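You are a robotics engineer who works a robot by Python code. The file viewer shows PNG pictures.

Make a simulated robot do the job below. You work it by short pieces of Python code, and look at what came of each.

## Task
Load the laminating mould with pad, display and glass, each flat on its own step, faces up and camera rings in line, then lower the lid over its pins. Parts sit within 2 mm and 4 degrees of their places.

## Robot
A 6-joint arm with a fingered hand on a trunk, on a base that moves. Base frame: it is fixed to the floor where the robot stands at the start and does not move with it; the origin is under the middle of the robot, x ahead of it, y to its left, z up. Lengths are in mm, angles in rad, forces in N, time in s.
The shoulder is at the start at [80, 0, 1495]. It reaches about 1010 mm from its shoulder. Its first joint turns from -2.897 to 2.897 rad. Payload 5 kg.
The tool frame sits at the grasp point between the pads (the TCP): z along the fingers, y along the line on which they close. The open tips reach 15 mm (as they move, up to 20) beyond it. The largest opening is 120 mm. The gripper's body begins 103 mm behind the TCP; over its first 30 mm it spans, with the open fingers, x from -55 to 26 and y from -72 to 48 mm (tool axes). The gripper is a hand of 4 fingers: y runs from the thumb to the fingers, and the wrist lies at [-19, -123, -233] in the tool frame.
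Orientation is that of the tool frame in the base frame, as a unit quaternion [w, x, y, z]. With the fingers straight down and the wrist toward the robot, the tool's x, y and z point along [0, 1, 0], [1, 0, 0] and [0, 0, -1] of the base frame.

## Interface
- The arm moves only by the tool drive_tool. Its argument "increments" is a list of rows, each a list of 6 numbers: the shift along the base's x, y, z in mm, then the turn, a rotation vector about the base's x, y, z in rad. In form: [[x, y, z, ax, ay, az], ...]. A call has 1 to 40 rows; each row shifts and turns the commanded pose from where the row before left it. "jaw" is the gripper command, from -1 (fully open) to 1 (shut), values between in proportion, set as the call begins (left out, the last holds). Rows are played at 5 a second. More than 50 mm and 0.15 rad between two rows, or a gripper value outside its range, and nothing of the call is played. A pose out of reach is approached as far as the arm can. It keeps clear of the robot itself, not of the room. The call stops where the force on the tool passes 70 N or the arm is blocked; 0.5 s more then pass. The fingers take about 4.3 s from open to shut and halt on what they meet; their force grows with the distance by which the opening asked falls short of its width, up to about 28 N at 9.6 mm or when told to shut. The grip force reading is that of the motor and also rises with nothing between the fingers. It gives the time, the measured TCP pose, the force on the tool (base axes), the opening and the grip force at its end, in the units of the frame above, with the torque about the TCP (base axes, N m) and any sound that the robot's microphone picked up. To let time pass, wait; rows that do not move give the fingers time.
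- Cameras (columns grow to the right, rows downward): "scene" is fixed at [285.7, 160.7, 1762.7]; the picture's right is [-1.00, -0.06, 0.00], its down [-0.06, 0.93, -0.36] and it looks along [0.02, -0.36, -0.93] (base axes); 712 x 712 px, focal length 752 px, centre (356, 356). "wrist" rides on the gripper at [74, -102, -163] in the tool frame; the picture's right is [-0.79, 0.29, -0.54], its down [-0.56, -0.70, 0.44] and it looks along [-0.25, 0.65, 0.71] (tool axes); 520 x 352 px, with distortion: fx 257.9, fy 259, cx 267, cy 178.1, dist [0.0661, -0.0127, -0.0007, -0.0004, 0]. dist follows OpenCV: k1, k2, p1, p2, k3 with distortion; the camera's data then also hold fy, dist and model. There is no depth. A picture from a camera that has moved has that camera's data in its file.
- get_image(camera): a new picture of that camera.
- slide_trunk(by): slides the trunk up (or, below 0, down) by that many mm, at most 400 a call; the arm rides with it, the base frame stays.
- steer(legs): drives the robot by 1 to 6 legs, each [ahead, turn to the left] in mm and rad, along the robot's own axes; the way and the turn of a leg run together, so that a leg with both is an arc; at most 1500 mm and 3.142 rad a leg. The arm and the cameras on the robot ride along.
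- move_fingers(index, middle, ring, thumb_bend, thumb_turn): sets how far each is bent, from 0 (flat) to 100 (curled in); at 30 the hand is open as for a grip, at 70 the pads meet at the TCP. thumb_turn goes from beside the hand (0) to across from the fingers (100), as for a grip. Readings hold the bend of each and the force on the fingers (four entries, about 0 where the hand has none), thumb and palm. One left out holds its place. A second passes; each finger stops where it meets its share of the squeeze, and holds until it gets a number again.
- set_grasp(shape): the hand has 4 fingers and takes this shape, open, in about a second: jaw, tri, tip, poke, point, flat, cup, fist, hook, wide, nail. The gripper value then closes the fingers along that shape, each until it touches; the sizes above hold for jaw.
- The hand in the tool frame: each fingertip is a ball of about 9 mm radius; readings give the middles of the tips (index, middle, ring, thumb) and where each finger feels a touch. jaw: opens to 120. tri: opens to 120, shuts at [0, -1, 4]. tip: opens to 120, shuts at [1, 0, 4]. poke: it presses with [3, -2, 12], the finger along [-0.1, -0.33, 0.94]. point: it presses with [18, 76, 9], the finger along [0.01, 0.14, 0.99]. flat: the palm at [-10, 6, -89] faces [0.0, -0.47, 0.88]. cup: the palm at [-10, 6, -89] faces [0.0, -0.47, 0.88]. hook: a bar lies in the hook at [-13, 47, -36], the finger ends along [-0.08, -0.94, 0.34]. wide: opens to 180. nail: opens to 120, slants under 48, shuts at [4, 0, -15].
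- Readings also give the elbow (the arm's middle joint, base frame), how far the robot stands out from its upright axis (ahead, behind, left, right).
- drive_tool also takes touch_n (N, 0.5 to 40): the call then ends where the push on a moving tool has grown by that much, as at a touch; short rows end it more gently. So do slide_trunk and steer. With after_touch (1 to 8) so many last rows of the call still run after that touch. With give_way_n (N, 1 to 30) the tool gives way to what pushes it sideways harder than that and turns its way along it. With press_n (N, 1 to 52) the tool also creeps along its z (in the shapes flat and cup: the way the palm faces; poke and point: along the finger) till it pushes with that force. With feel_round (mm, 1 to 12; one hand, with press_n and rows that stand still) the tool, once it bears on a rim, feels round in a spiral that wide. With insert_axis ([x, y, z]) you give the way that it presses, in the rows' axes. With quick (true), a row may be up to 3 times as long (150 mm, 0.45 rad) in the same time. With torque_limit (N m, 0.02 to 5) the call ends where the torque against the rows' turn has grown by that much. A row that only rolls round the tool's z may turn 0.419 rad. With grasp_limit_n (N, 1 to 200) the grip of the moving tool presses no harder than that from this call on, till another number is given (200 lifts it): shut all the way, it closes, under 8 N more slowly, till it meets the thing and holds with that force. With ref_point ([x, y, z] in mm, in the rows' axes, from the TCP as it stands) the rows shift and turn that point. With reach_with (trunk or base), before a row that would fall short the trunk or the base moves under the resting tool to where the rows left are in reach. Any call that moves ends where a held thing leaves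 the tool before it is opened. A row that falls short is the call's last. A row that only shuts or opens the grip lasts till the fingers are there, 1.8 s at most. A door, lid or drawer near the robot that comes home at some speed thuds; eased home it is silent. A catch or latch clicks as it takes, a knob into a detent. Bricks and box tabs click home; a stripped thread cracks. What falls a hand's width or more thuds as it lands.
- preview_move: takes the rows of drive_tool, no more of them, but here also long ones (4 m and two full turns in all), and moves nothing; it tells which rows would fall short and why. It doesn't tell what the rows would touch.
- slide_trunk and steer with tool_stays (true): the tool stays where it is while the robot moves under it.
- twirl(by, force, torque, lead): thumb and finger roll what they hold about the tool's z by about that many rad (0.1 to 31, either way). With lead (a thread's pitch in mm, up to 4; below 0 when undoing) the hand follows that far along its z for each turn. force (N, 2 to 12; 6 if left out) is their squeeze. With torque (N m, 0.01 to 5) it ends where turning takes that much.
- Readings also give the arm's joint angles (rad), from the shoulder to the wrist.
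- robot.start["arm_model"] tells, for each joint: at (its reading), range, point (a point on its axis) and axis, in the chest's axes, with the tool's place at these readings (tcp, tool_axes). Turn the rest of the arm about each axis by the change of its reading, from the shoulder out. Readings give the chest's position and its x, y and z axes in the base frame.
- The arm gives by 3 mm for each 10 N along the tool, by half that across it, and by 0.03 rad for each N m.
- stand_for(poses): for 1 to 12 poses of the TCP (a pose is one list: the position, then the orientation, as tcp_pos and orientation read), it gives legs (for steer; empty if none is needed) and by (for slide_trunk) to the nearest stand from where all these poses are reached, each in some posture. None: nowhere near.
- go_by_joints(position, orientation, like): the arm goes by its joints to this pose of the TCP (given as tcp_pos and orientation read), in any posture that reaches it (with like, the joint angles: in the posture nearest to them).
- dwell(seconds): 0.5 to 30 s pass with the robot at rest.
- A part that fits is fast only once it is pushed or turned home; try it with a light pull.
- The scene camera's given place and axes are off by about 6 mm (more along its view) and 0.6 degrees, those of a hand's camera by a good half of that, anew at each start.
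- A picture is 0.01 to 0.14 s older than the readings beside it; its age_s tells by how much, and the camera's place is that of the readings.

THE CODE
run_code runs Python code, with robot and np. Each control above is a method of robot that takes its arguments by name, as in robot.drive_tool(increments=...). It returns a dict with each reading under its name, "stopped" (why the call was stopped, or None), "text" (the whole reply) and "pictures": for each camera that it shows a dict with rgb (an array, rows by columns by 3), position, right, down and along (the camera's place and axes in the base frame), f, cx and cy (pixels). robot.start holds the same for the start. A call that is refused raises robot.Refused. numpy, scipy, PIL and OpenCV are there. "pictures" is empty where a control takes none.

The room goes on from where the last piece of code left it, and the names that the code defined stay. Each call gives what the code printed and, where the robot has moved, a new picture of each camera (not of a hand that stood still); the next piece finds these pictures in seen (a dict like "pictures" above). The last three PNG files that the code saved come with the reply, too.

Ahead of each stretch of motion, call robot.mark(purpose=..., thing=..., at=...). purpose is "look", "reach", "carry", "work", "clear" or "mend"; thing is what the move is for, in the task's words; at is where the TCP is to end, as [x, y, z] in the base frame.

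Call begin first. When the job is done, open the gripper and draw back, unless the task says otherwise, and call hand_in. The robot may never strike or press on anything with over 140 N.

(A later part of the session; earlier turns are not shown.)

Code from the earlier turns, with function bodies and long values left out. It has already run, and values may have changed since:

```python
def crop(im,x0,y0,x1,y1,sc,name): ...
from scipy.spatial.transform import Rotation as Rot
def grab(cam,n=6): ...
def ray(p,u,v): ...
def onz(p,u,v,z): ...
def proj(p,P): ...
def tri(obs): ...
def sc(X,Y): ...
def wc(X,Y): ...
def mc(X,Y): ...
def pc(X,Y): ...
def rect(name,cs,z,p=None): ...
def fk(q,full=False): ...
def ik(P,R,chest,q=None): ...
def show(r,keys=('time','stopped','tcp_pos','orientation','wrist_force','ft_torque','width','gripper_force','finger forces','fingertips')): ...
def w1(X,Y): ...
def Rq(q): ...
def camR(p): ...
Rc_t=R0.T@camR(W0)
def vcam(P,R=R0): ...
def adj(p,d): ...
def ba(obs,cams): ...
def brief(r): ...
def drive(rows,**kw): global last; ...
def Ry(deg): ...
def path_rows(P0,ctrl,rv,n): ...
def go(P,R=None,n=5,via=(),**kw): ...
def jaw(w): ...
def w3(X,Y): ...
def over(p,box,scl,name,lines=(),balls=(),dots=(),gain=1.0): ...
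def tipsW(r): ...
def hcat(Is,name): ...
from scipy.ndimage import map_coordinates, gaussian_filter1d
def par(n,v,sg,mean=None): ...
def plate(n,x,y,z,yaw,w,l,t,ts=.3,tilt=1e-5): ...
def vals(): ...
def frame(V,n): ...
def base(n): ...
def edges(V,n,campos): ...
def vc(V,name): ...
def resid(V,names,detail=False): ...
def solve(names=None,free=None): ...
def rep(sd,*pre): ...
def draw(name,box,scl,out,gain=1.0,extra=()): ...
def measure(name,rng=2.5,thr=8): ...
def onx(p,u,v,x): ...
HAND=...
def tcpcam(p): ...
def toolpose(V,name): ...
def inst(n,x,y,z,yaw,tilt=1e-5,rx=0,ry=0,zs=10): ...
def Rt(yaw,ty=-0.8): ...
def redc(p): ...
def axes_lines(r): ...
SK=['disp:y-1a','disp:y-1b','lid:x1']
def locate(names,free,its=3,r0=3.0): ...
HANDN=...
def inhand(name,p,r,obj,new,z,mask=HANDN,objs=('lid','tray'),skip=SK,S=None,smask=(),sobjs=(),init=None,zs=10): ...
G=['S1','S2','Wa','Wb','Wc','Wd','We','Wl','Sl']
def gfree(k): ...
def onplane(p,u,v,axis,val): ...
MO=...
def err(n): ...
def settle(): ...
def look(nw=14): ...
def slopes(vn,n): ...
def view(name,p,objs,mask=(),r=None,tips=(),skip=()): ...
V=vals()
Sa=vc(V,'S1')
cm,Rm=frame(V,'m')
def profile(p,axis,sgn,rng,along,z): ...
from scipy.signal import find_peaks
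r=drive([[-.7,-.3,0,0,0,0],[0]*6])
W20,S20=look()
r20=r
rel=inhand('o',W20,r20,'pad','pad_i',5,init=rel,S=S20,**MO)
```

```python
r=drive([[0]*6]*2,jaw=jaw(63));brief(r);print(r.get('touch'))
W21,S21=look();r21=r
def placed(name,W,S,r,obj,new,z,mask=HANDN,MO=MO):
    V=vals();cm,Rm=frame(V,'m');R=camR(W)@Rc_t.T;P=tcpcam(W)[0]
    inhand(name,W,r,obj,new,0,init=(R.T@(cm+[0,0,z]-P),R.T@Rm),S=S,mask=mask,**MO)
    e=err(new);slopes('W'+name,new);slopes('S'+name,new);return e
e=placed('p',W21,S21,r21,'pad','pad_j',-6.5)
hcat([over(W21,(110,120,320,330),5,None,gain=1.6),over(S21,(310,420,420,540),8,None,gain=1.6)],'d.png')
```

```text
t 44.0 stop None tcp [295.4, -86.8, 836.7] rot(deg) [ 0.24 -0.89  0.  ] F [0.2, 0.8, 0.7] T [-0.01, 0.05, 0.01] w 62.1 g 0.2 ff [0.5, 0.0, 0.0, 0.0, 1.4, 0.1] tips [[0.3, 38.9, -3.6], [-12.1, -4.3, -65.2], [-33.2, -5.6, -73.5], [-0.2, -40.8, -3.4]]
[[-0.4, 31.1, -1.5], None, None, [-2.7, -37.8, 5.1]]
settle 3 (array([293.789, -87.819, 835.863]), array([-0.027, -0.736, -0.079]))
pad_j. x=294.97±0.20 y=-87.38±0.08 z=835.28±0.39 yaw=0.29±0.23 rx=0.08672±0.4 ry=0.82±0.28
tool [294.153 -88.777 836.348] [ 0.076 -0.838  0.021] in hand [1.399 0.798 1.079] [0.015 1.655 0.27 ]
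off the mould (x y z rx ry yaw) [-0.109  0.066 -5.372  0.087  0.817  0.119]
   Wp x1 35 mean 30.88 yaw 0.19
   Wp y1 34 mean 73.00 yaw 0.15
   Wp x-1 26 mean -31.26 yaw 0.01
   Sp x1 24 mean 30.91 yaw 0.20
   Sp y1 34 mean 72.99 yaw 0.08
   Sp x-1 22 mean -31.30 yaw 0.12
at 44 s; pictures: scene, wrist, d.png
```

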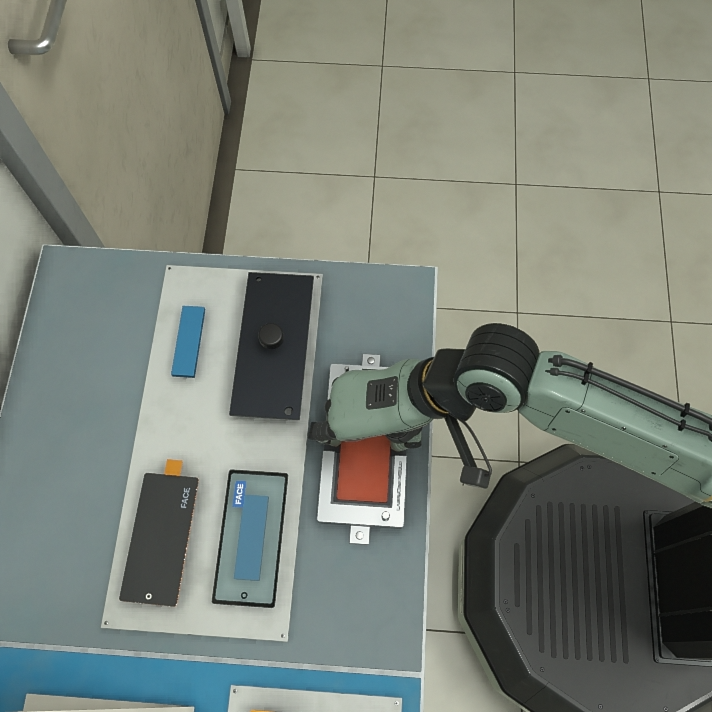

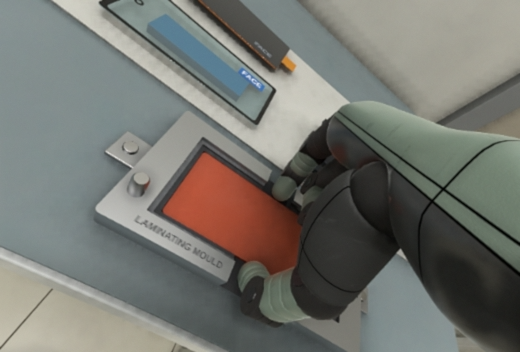

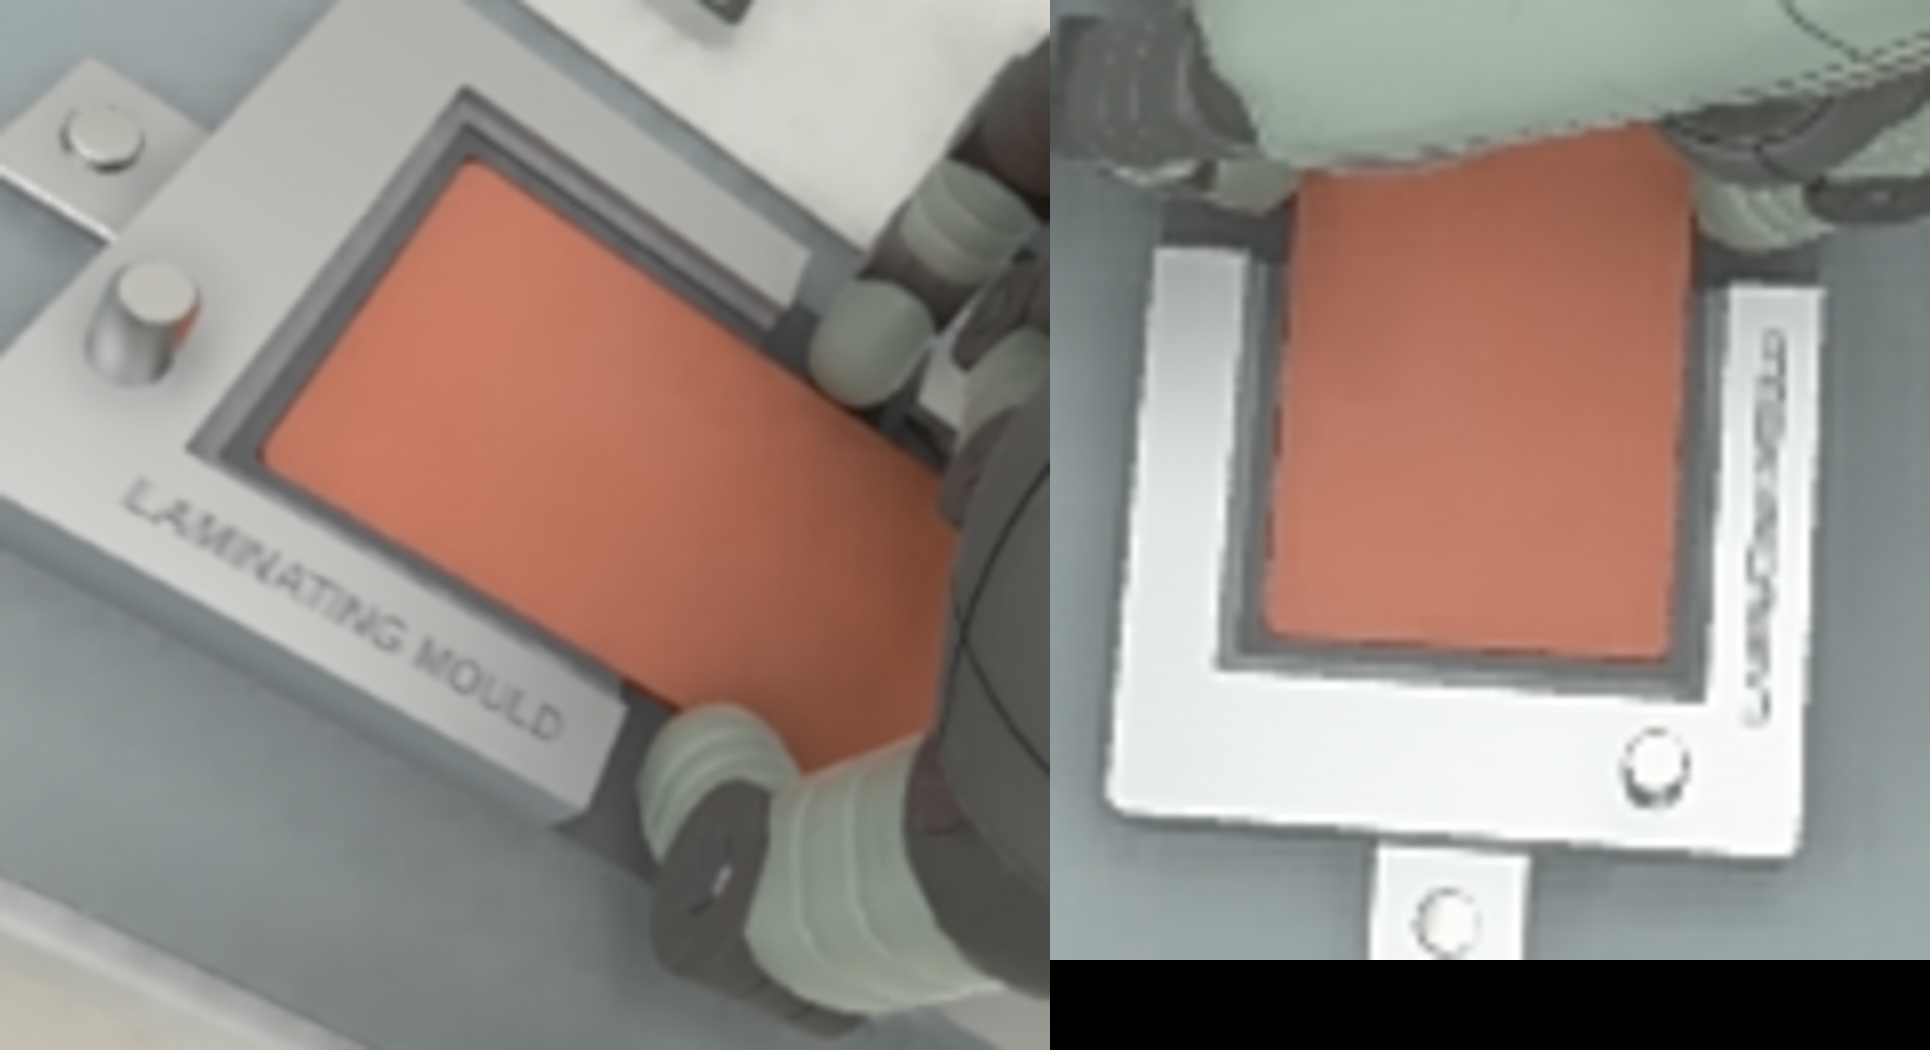

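```python
robot.mark(purpose="clear",thing="pad",at=[295,-88,862])
r=drive([[0,0,5,0,0,0],[0,0,9,0,0,0],[0,0,12,0,0,0]]);brief(r)
W22,S22=look(10);r22=r
e=placed('q',W22,S22,r22,'pad','pad_k',-5.8)
V=vals();P,R=toolpose(V,'Wq')
hcat([over(W22,(100,120,320,340),5,None,gain=1.6),over(S22,(310,420,420,540),8,None,gain=1.6)],'d.png')
if abs(e[0])<.8 and abs(e[1])<.8 and e[2]<-4.8:
    tgt=np.array([V['disp.x']+1,V['disp.y']-.8,856])
    robot.mark(purpose="reach",thing="display",at=[float(tgt[0]),float(tgt[1]),838])
    rv=Rot.from_matrix(Rt(V['disp.yaw'],-.6)@R.T).as_rotvec()
    r=drive(path_rows(P,[P+[20,10,25],tgt+[-10,-5,35],tgt],rv,12),jaw=jaw(72));brief(r)
    W23,S23=look();r23=r
    crop(W23['rgb'],0,0,520,352,3,'w.png');crop(S23['rgb'],300,340,430,560,5,'s.png')
```

```text
t 45.3 stop None tcp [294.1, -88.7, 862.1] rot(deg) [ 0.16 -0.97  0.  ] F [0.4, -0.1, -0.1] T [0.0, -0.03, 0.01] w 63.1 g 0.0 ff [0.0, 0.0, 0.1, 0.1, 0.1, 0.0] tips [[-0.3, 39.4, -3.0], [-12.3, -5.5, -56.5], [-33.0, -8.4, -66.0], [-0.2, -40.8, -3.4]]
settle 3 (array([294.221, -89.599, 860.704]), array([ 0.096, -0.846,  0.016]))
pad_k. x=294.95±0.21 y=-87.39±0.09 z=835.23±0.42 yaw=0.27±0.23 rx=0.19±0.47 ry=0.64±0.34
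tool [293.443 -90.486 861.374] [ 0.093 -0.917  0.032] in hand [ 3.055  1.094 26.165] [0.104 1.559 0.24 ]
off the mould (x y z rx ry yaw) [-0.12   0.055 -5.42   0.193  0.641  0.099]
   Wq x1 49 mean 30.91 yaw 0.24
   Wq y1 34 mean 72.99 yaw 0.22
   Wq x-1 30 mean -31.25 yaw -0.19
   Sq x1 24 mean 30.92 yaw 0.22
   Sq y1 34 mean 72.98 yaw 0.09
   Sq x-1 22 mean -31.30 yaw 0.19
t 48.1 stop None tcp [537.1, 48.8, 854.1] rot(deg) [ 0.08 -0.57 -1.46] F [-0.5, 0.8, 1.1] T [0.0, -0.03, 0.01] w 71.8 g 0.0 ff [0.0, 0.0, 0.1, 0.0, 0.1, 0.0] tips [[-0.2, 45.1, 5.1], [-12.3, -5.5, -56.5], [-33.0, -8.4, -66.0], [-0.3, -46.3, 4.8]]
settle 3 (array([536.966,  49.361, 854.752]), array([-0.116, -0.561, -1.464]))
at 48 s; pictures: scene, wrist, d.png, w.png, s.png
```

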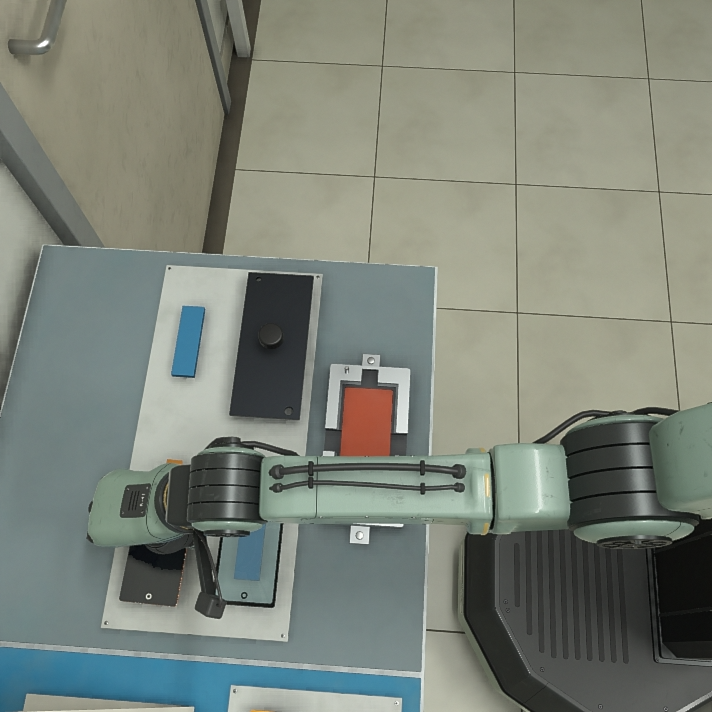

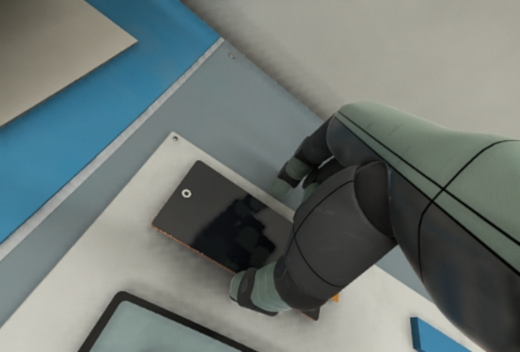

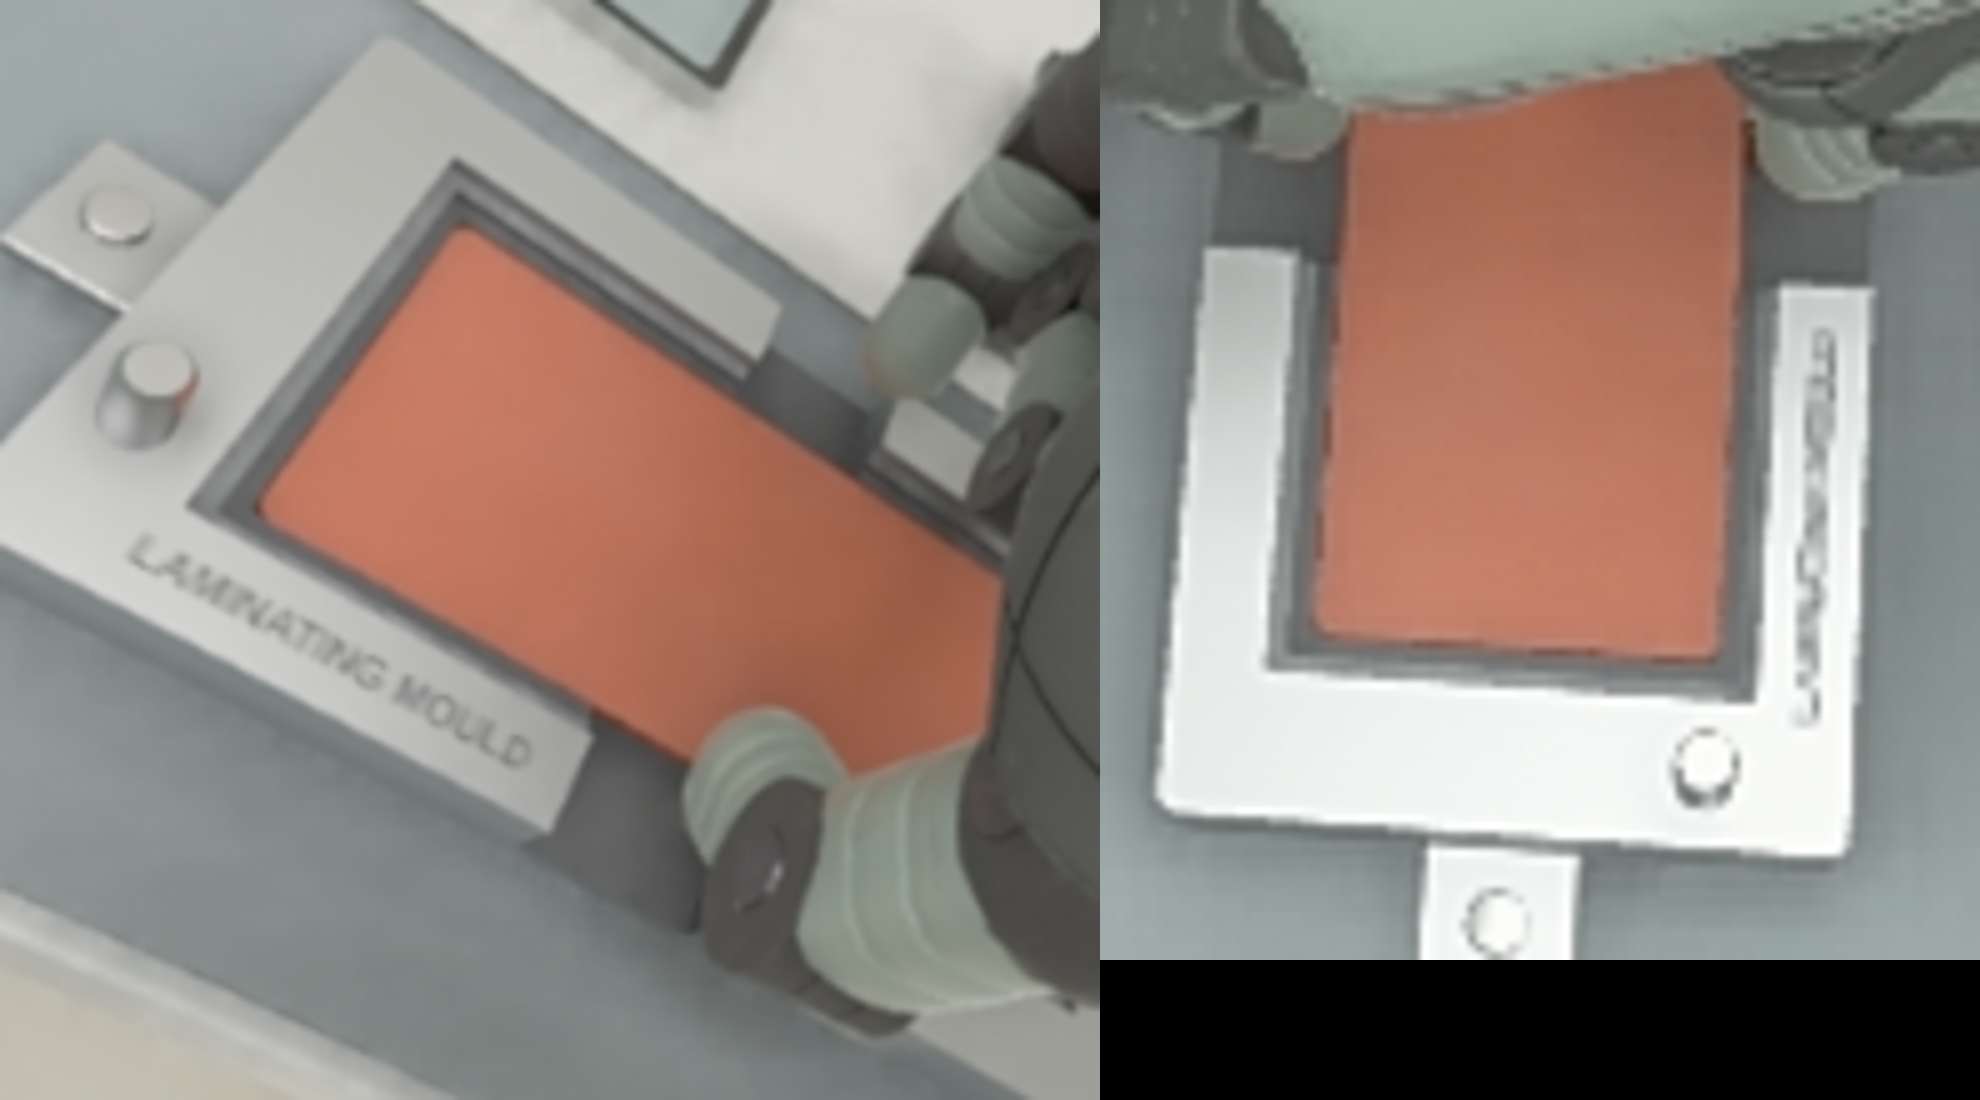

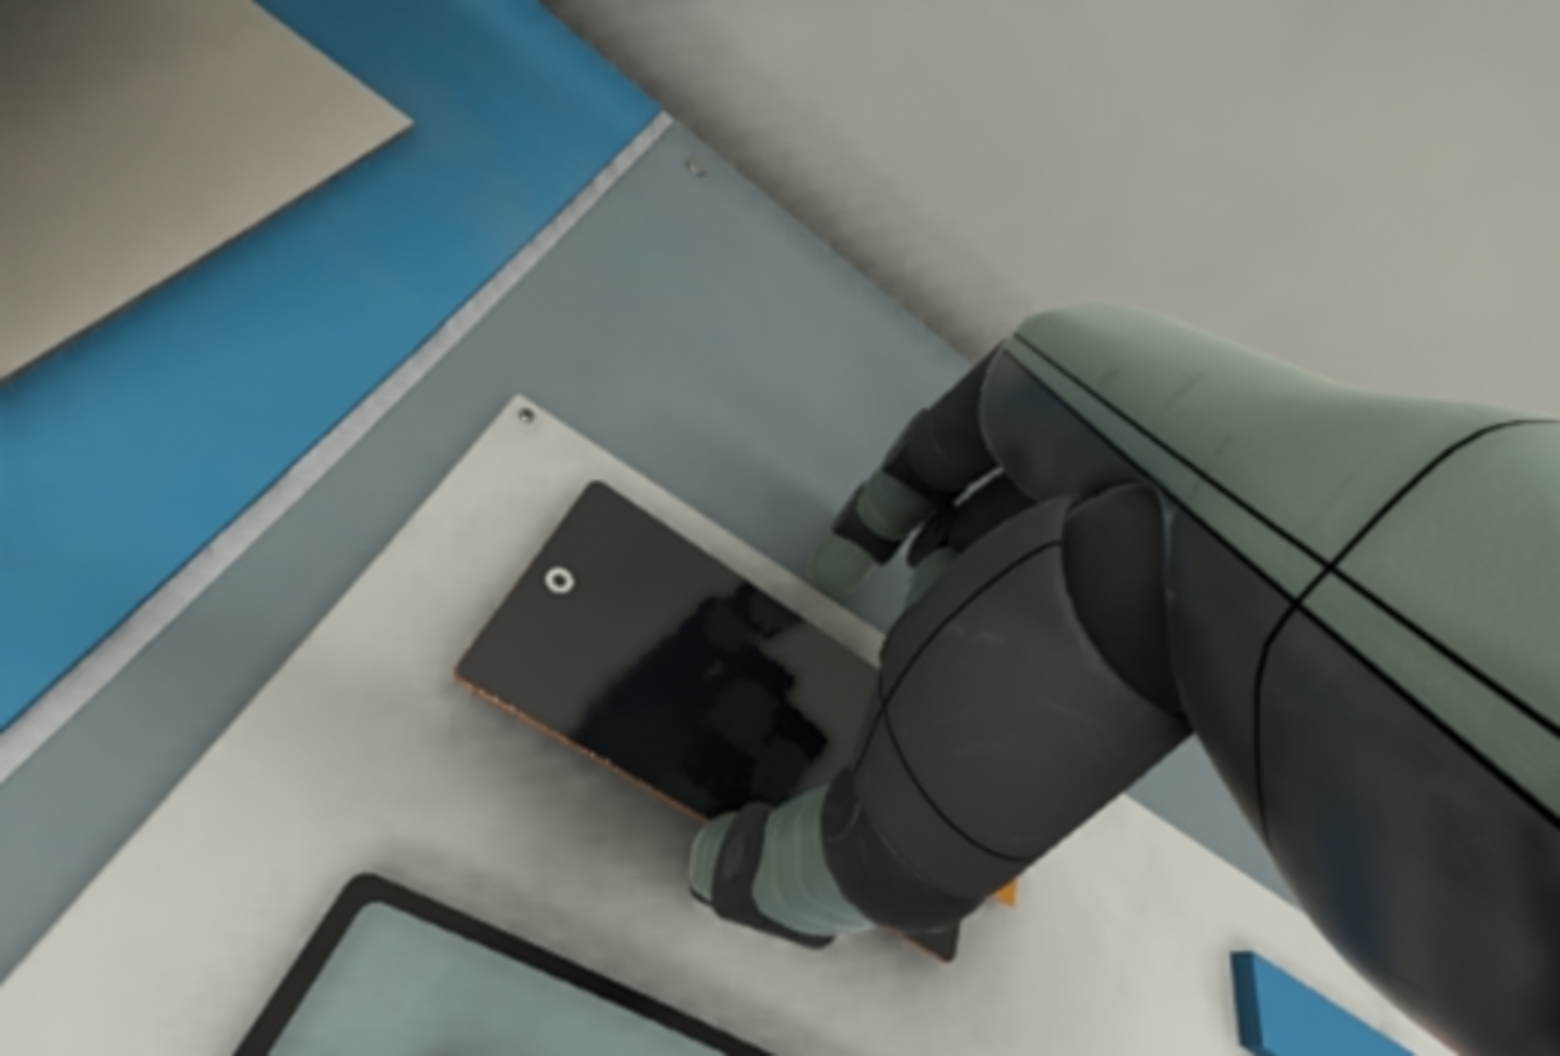

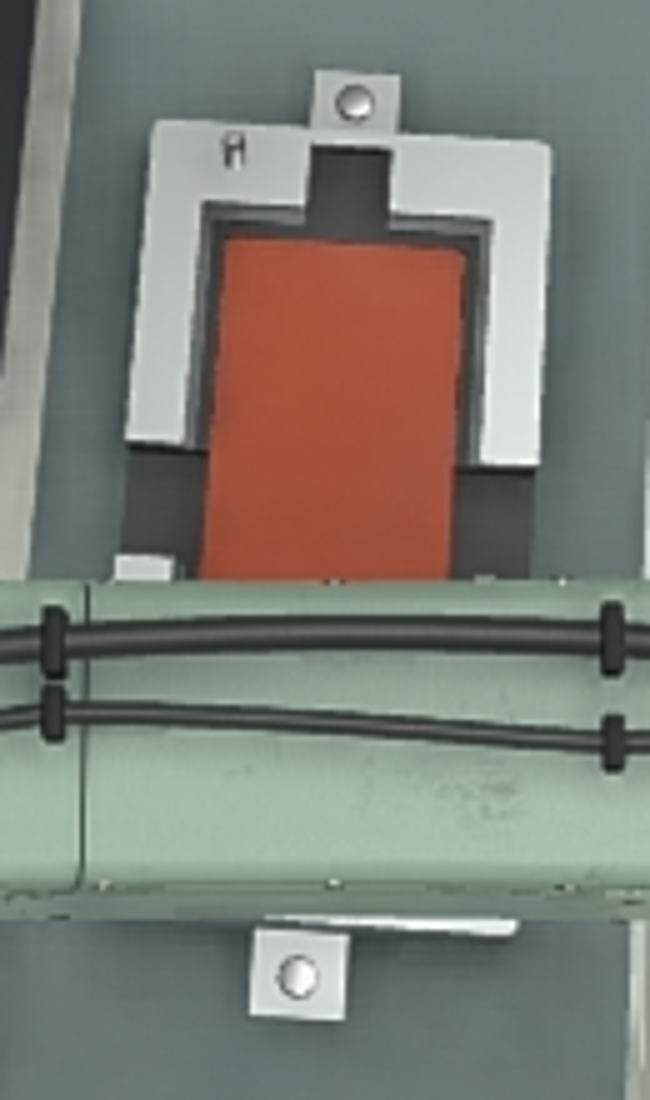

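```python
view('Wr',W23,['disp','tray','glass'],mask=HAND,r=r23,skip=SK+['disp:x-1'])
sd=locate(['Wr'],[]);G+=['Wr'];measure('Wr',1.5);sd=solve(G,gfree);rep(sd,'W','disp.','glass.','m.')
V=vals();P,R=toolpose(V,'Wr');print(P,R.T@(frame(V,'disp')[0]-P),[x for x in resid(V,['Wr'],True)])
d=np.array([V['disp.x']+.9,V['disp.y']-.9])-P[:2];print(d)
if np.abs(d).max()<5:
    r=drive([[d[0]*.6,d[1]*.6,-2,0,0,0],[d[0]*.4,d[1]*.4,-3,0,0,0],[0,0,-4,0,0,0],[0,0,-3,0,0,0]],touch_n=2);brief(r);print(r.get('touch'))
    W24,S24=look(10);r24=r
    view('Ws',W24,['disp','tray','glass'],mask=HAND,r=r24,skip=SK+['disp:x-1'])
    sd=locate(['Ws'],[]);V=vals();P,R=toolpose(V,'Ws');print(P,R.T@(frame(V,'disp')[0]-P))
```

```text
W 0=1.43±0.64 1=0.41±0.68 2=-4.07±0.74 3=-0.004216±0.001 4=-0.008137±0.001 5=-0.002446±0.001
disp. x=534.52±0.80 y=47.24±0.88 z=838.68±0.63 yaw=-1.54±0.11 w=67.72±0.24 l=152.61±0.24 t=2.00±0.30
glass. x=424.89±0.75 y=38.31±0.85 z=838.09±0.55 yaw=0.13±0.10 w=74.13±0.21 l=159.35±0.23 t=0.55±0.21
m. x=295.10±0.70 y=-87.15±0.79 z=840.56±0.54 yaw=0.14±0.07 w=104.49±0.14 l=204.61±0.24 t=14.00±3.00 gw=75.36±0.13 gl=160.37±0.20 nw=29.51±0.13 fz=831.56±0.76 fw=48.14±0.26 pw=62.50±3.00 pl=145.70±3.00
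[535.465  48.505 855.342] [-1.255 -1.065 16.657] [('Wr', 'disp', 'x1', 39, np.float64(0.03), np.float64(0.1)), ('Wr', 'disp', 'y1', 38, np.float64(0.01), np.float64(0.05)), ('Wr', 'tray', 'x1', 17, np.float64(-0.02), np.float64(0.04)), ('Wr', 'tray', 'y1', 43, np.float64(0.02), np.float64(0.06)), ('Wr', 'glass', 'x1', 34, np.float64(-0.02), np.float64(0.06)), ('Wr', 'glass', 'y1', 15, np.float64(-0.03), np.float64(0.03))]
[-0.043 -2.164]
t 49.3 stop None tcp [537.3, 46.8, 844.6] rot(deg) [ 0.   -0.65 -1.46] F [0.5, 0.0, -0.5] T [0.0, -0.02, 0.02] w 71.8 g 0.0 ff [0.1, 0.0, 0.0, 0.0, 0.0, 0.1] tips [[-0.2, 45.1, 5.1], [-12.3, -5.5, -56.5], [-33.0, -8.4, -66.0], [-0.3, -46.3, 4.8]]
None
settle 3 (array([536.971,  46.517, 843.708]), array([-0.014, -0.667, -1.537]))
[535.405  46.221 844.58 ] [ 0.999 -0.974  5.891]
at 49 s; pictures: scene, wrist
```

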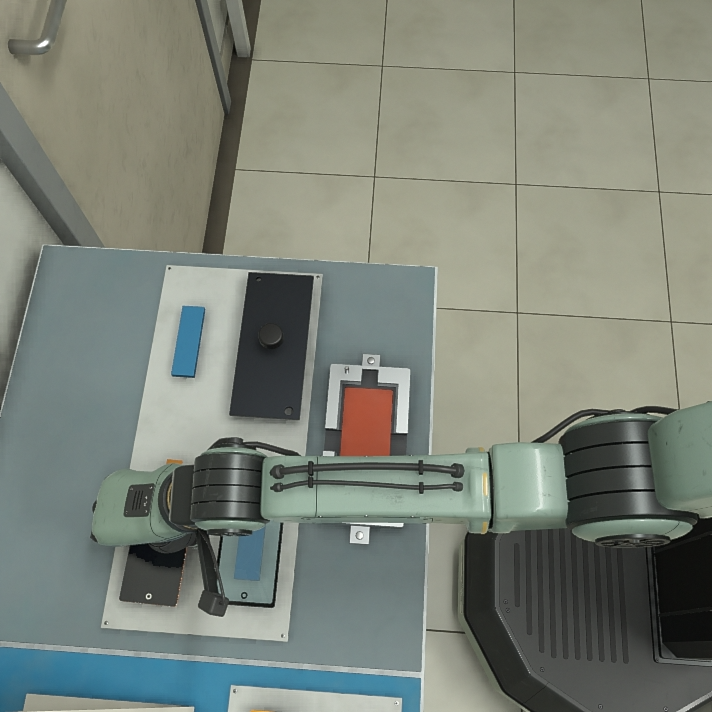

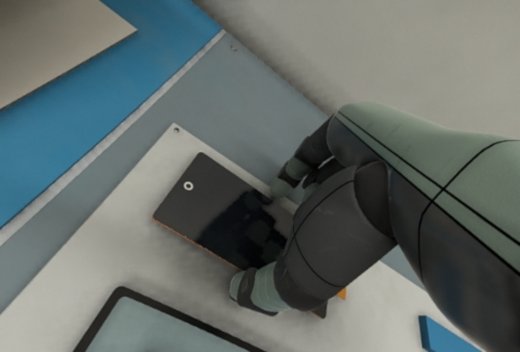

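```python
r=drive([[0,0,-1.3,0,0,0]]*4+[[0,0,-.7,0,0,0]]*2+[[0]*6]*2,jaw=jaw(68.5),touch_n=4);brief(r);print(r.get('touch'),r.get('mean force'))
W25,S25=look(10);r25=r
view('Wt',W25,['disp','tray','glass'],mask=HAND+HANDN,r=r25,skip=SK+['disp:x-1'])
sd=locate(['Wt'],[]);V=vals();P,R=toolpose(V,'Wt');print(P,R.T@(frame(V,'disp')[0]-P))
```

```text
t 51.0 stop stopped in row 6: the force on the tool changed by as much as was asked; the commanded pose now lies on the row's line, as far along as the tool got tcp [536.6, 46.3, 840.7] rot(deg) [ 0.   -0.65 -1.46] F [-0.1, -0.5, 1.2] T [0.03, 0.01, 0.08] w 70.4 g 3.7 ff [2.1, 0.1, 0.1, 0.0, 2.3, 0.1] tips [[1.3, 40.9, 3.0], [-11.8, -3.0, -64.3], [-32.7, -7.0, -73.3], [0.4, -42.6, 3.5]]
[[0.9, 33.9, 5.7], None, None, [0.3, -34.8, 5.6]] None
settle 3 (array([537.074,  46.537, 841.5  ]), array([-0.119, -0.752, -1.413]))
[536.566  46.58  840.07 ] [ 0.607 -2.078  1.367]
at 51 s; pictures: scene, wrist
```

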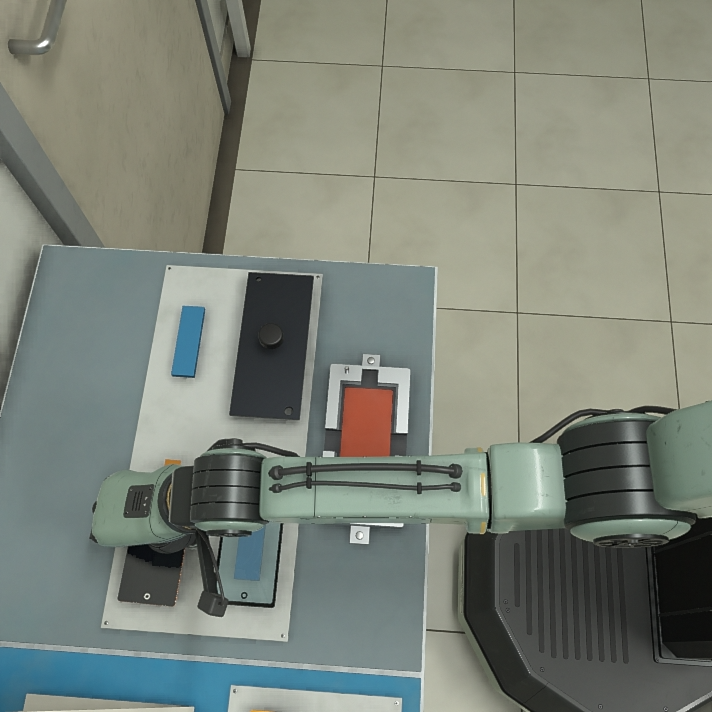

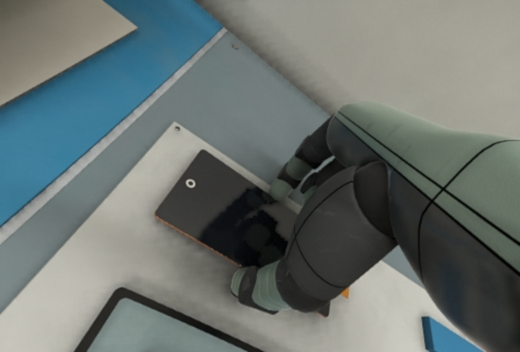

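```python
r=drive([[0,0,-1,0,0,0]]*4+[[0]*6]*2,touch_n=10);brief(r);print(r.get('touch'),r.get('mean force'))
W26,S26=look(10);r26=r
DO=dict(objs=('tray','glass'),skip=SK,mask=HAND+HANDN,smask=[[(80,430),(300,430),(300,625),(186,625),(186,575),(80,575)]])
def dsk(new,D): D=dict(D);D['skip']=list(D['skip'])+[new+':y-1a',new+':y-1b'];return D
rel=inhand('u',W26,r26,'disp','disp_b',0,S=S26,**dsk('disp_b',DO))
draw('Wu',(140,130,360,335),6,'d.png',gain=1.6)
```

```text
t 52.4 stop None tcp [536.0, 47.0, 841.4] rot(deg) [ 0.16 -0.49 -1.46] F [1.0, 0.0, 7.1] T [0.01, 0.21, 0.04] w 70.4 g 4.3 ff [2.6, 0.1, 0.0, 0.1, 7.9, 0.0] tips [[1.3, 40.9, 3.0], [-11.8, -3.0, -64.3], [-32.7, -7.0, -73.3], [0.4, -42.6, 3.5]]
[[1.5, 34.1, 5.0], None, None, [3.8, -43.6, 10.6]] [0.0, -0.88, 7.53]
settle 3 (array([536.303,  46.443, 840.155]), array([-0.018, -0.467, -1.464]))
disp_b. x=536.12±0.33 y=47.46±0.09 z=839.17±0.67 yaw=-1.54±0.23 rx=0.02877±0.5 ry=0.76±0.34
tool [535.573  46.74  840.955] [-0.007 -0.475 -1.46 ] in hand [0.73  0.516 1.794] [ 0.029  1.238 -0.078]
at 52 s; pictures: scene, wrist, d.png
```

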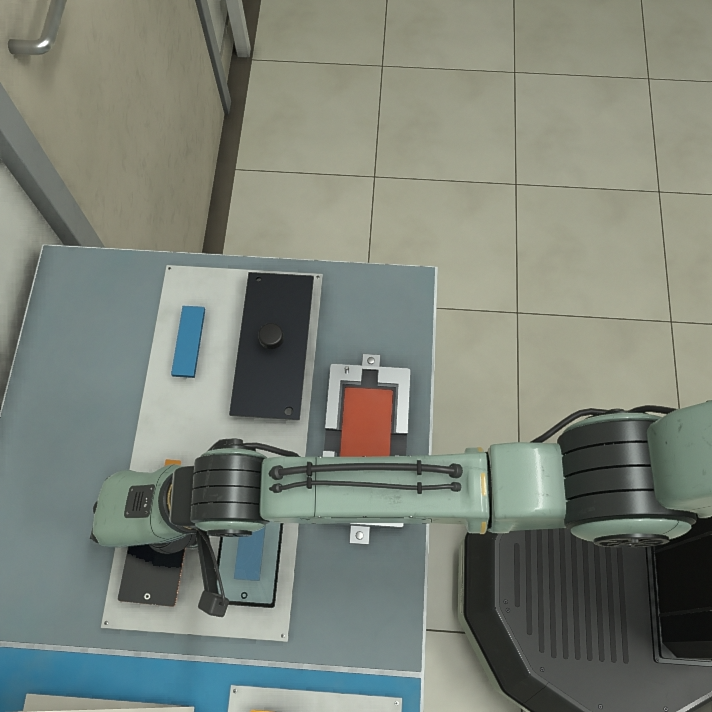

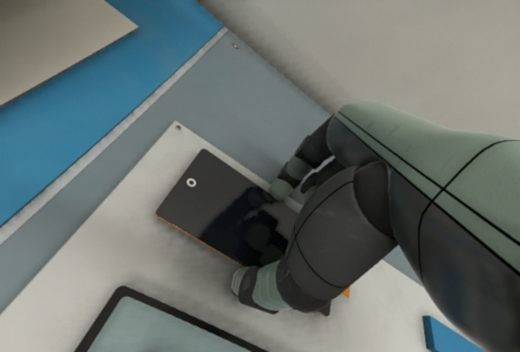

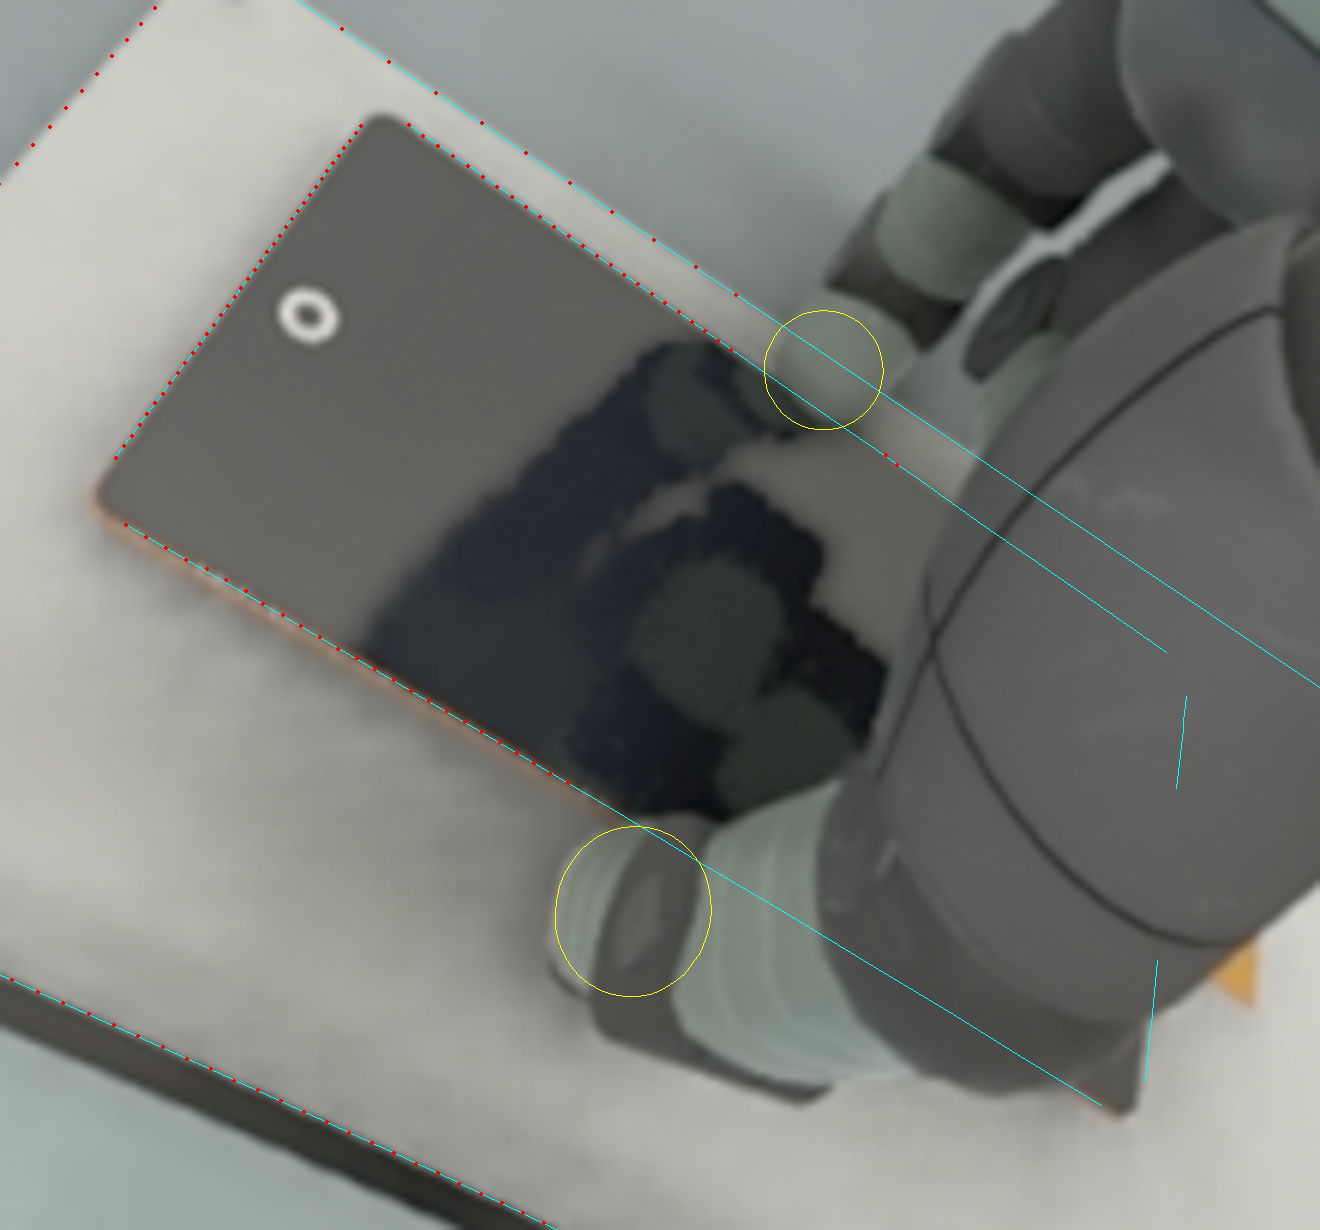

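```python
robot.mark(purpose="carry",thing="display",at=[295,-88,841])
r=drive([[0,0,2,0,0,0]]*4);brief(r);print(r.get('touch'))
W27,S27=look(10);r27=r
rel=inhand('v',W27,r27,'disp','disp_c',0,init=rel,S=S27,**dsk('disp_c',DO))
hcat([over(p,(140,130,360,335),4,None,gain=1.4) for p in (W26,W27)],'w.png')
```

```text
t 53.4 stop None tcp [535.5, 46.3, 845.0] rot(deg) [ 0.   -0.65 -1.46] F [-0.9, -0.4, 0.5] T [0.0, -0.01, -0.02] w 70.4 g 3.9 ff [1.2, 0.0, 0.1, 0.1, 1.5, 0.0] tips [[1.1, 39.5, 3.1], [-11.8, -3.0, -64.3], [-32.7, -7.0, -73.3], [1.5, -41.4, 3.7]]
[[0.7, 34.2, 7.8], None, None, [-0.6, -34.4, 5.6]]
settle 3 (array([536.178,  45.762, 845.286]), array([-0.074, -0.666, -1.528]))
disp_c. x=536.76±0.33 y=47.51±0.09 z=839.32±0.66 yaw=-1.72±0.23 rx=-0.25±0.49 ry=2.07±0.32
tool [535.281  46.537 844.185] [-0.059 -0.611 -1.482] in hand [1.016 1.404 4.883] [-0.204  2.685 -0.238]
at 53 s; pictures: scene, wrist, w.png
```

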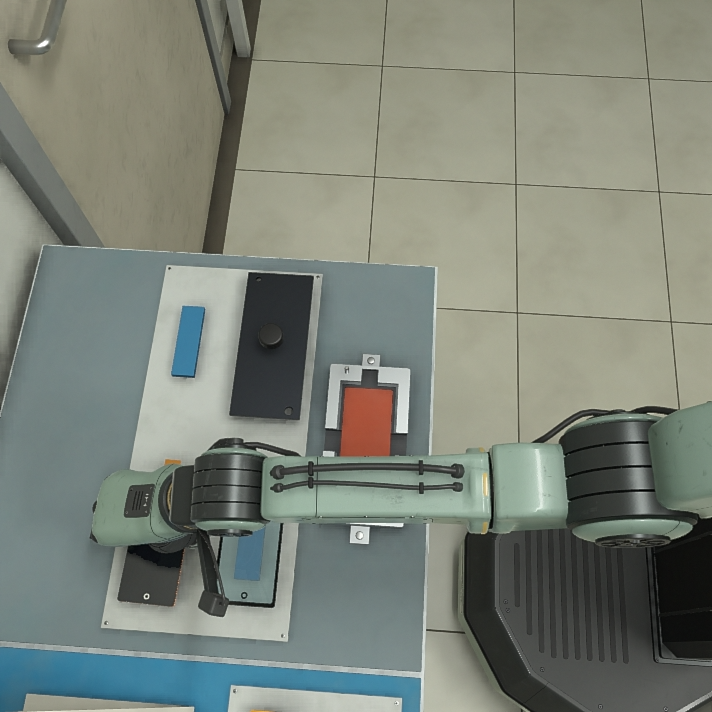

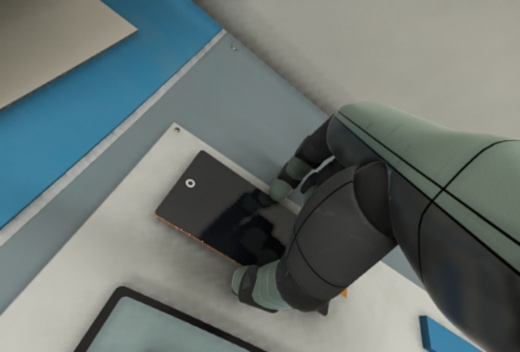

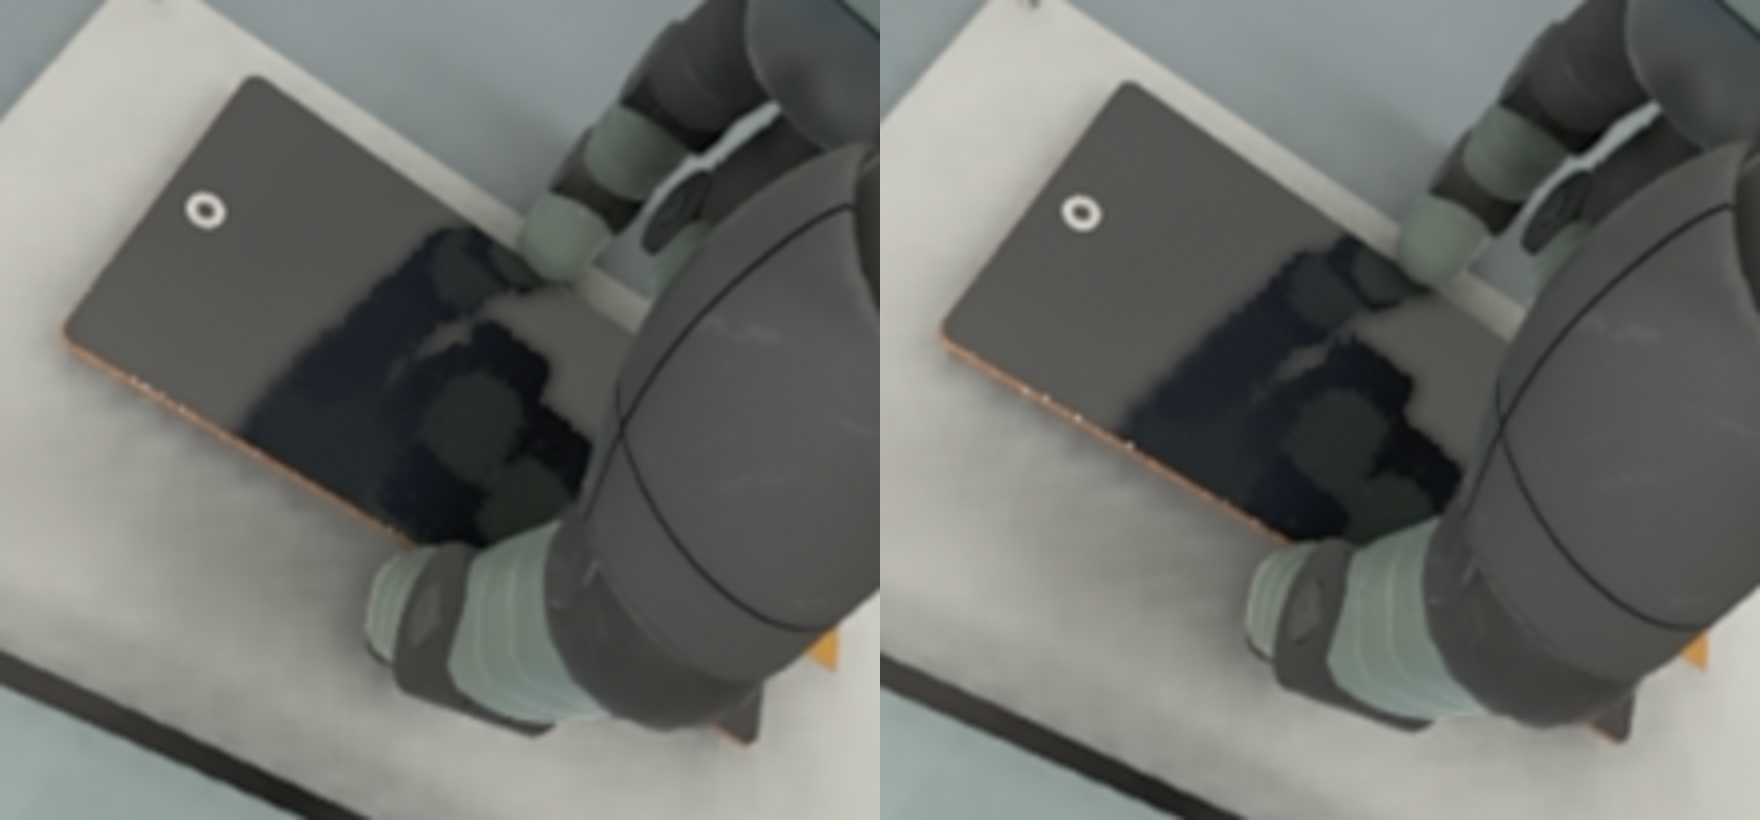

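```python
robot.mark(purpose="mend",thing="display",at=[536,46.5,839.5])
r=drive([[0,0,-1.5,0,np.radians(.4),0]]*4+[[0,0,-1,0,0,0]]*2+[[0]*6]*2,touch_n=12);brief(r);print(r.get('touch'),r.get('mean force'))
W28,S28=look(10);r28=r
rel=inhand('w',W28,r28,'disp','disp_d',-1,S=S28,**dsk('disp_d',DO))
```

```text
t 55.2 stop None tcp [537.9, 47.0, 839.5] rot(deg) [-0.16  0.81 -1.62] F [0.6, -0.8, 5.1] T [0.01, -0.14, -0.04] w 70.4 g 4.1 ff [5.8, 0.0, 0.0, 0.0, 2.3, 0.0] tips [[-0.2, 42.1, 3.1], [-11.8, -3.0, -64.3], [-32.7, -7.0, -73.3], [0.7, -43.6, 3.9]]
[[2.7, 39.6, 8.8], None, None, [-0.4, -34.3, 3.9]] [0.68, -0.29, 4.96]
settle 3 (array([536.856,  46.855, 839.782]), array([-0.127,  0.734, -1.475]))
disp_d. x=537.28±0.34 y=47.79±0.09 z=838.75±0.72 yaw=-2.12±0.23 rx=0.18±0.55 ry=0.63±0.36
tool [536.327  47.24  840.416] [-0.12   0.726 -1.462] in hand [0.582 0.959 1.651] [ 0.315 -0.098 -0.654]
at 55 s; pictures: scene, wrist
```

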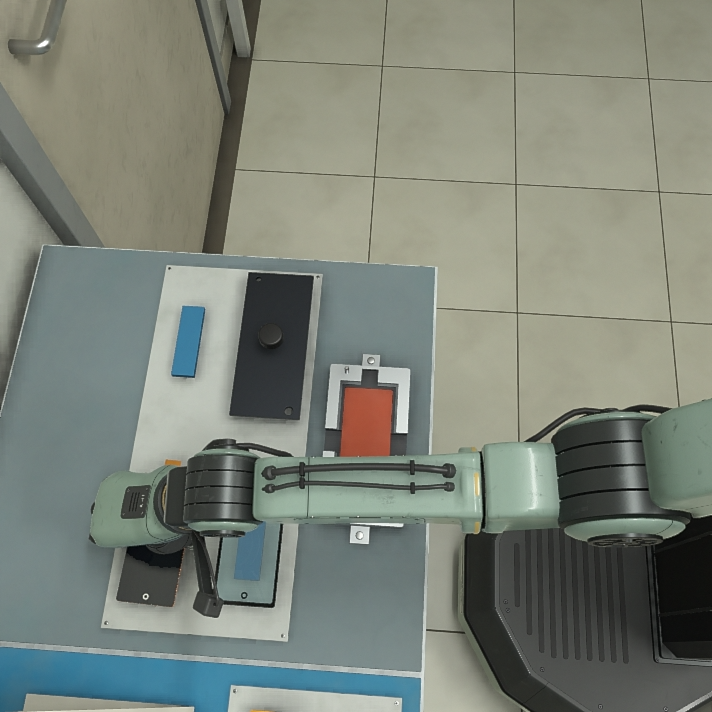

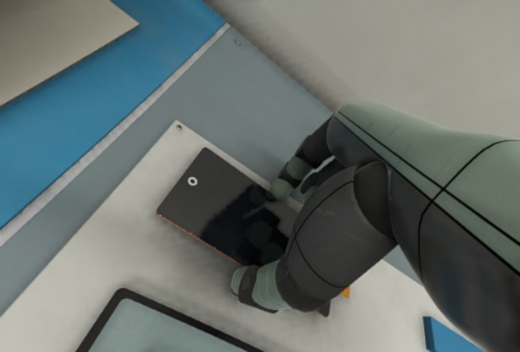

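```python
r=drive([[0]*6]*2,jaw=jaw(65),grasp_limit_n=6);brief(r);print(r.get('touch'),r.get('mean force'))
robot.mark(purpose="carry",thing="display",at=[295,-88,841])
r=drive([[0,0,2,0,0,0]]*4);brief(r);print(r.get('touch'))
W29,S29=look(10);r29=r
rel=inhand('x',W29,r29,'disp','disp_e',0,init=rel,S=S29,**dsk('disp_e',DO))
hcat([over(p,(140,130,360,335),4,None,gain=1.4) for p in (W28,W29)],'w.png')
```

```text
t 56.0 stop None tcp [538.2, 47.4, 839.4] rot(deg) [-0.08  0.57 -1.38] F [-0.1, 0.0, 6.0] T [0.05, -0.2, 0.04] w 70.4 g 5.6 ff [7.5, 0.0, 0.0, 0.0, 3.7, 0.0] tips [[0.1, 40.8, 3.1], [-12.4, -3.5, -68.6], [-33.1, -5.2, -76.4], [0.5, -43.1, 3.0]]
[[2.5, 40.5, 9.5], None, None, [0.6, -35.3, 4.6]] [0.67, 0.4, 5.88]
t 57.3 stop None tcp [537.3, 46.4, 843.1] rot(deg) [-0.16  1.3  -1.46] F [0.2, -0.9, -1.0] T [0.0, 0.01, -0.03] w 70.5 g 6.0 ff [0.0, 0.0, 0.0, 0.0, 0.0, 0.1] tips [[0.7, 37.4, 3.6], [-12.4, -3.5, -68.6], [-33.1, -5.2, -76.4], [-0.3, -38.9, 2.6]]
None
settle 3 (array([536.758,  46.547, 844.893]), array([-0.279,  1.194, -1.527]))
disp_e. x=537.75±19.99 y=47.10±0.76 z=841.42±3.83 yaw=-2.19±0.26 rx=-0.09702±3 ry=0.30±2.90
tool [535.875  46.404 845.337] [-0.27   1.221 -1.503] in hand [0.767 1.936 3.871] [ 0.203 -0.918 -0.692]
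at 57 s; pictures: scene, wrist, w.png
```

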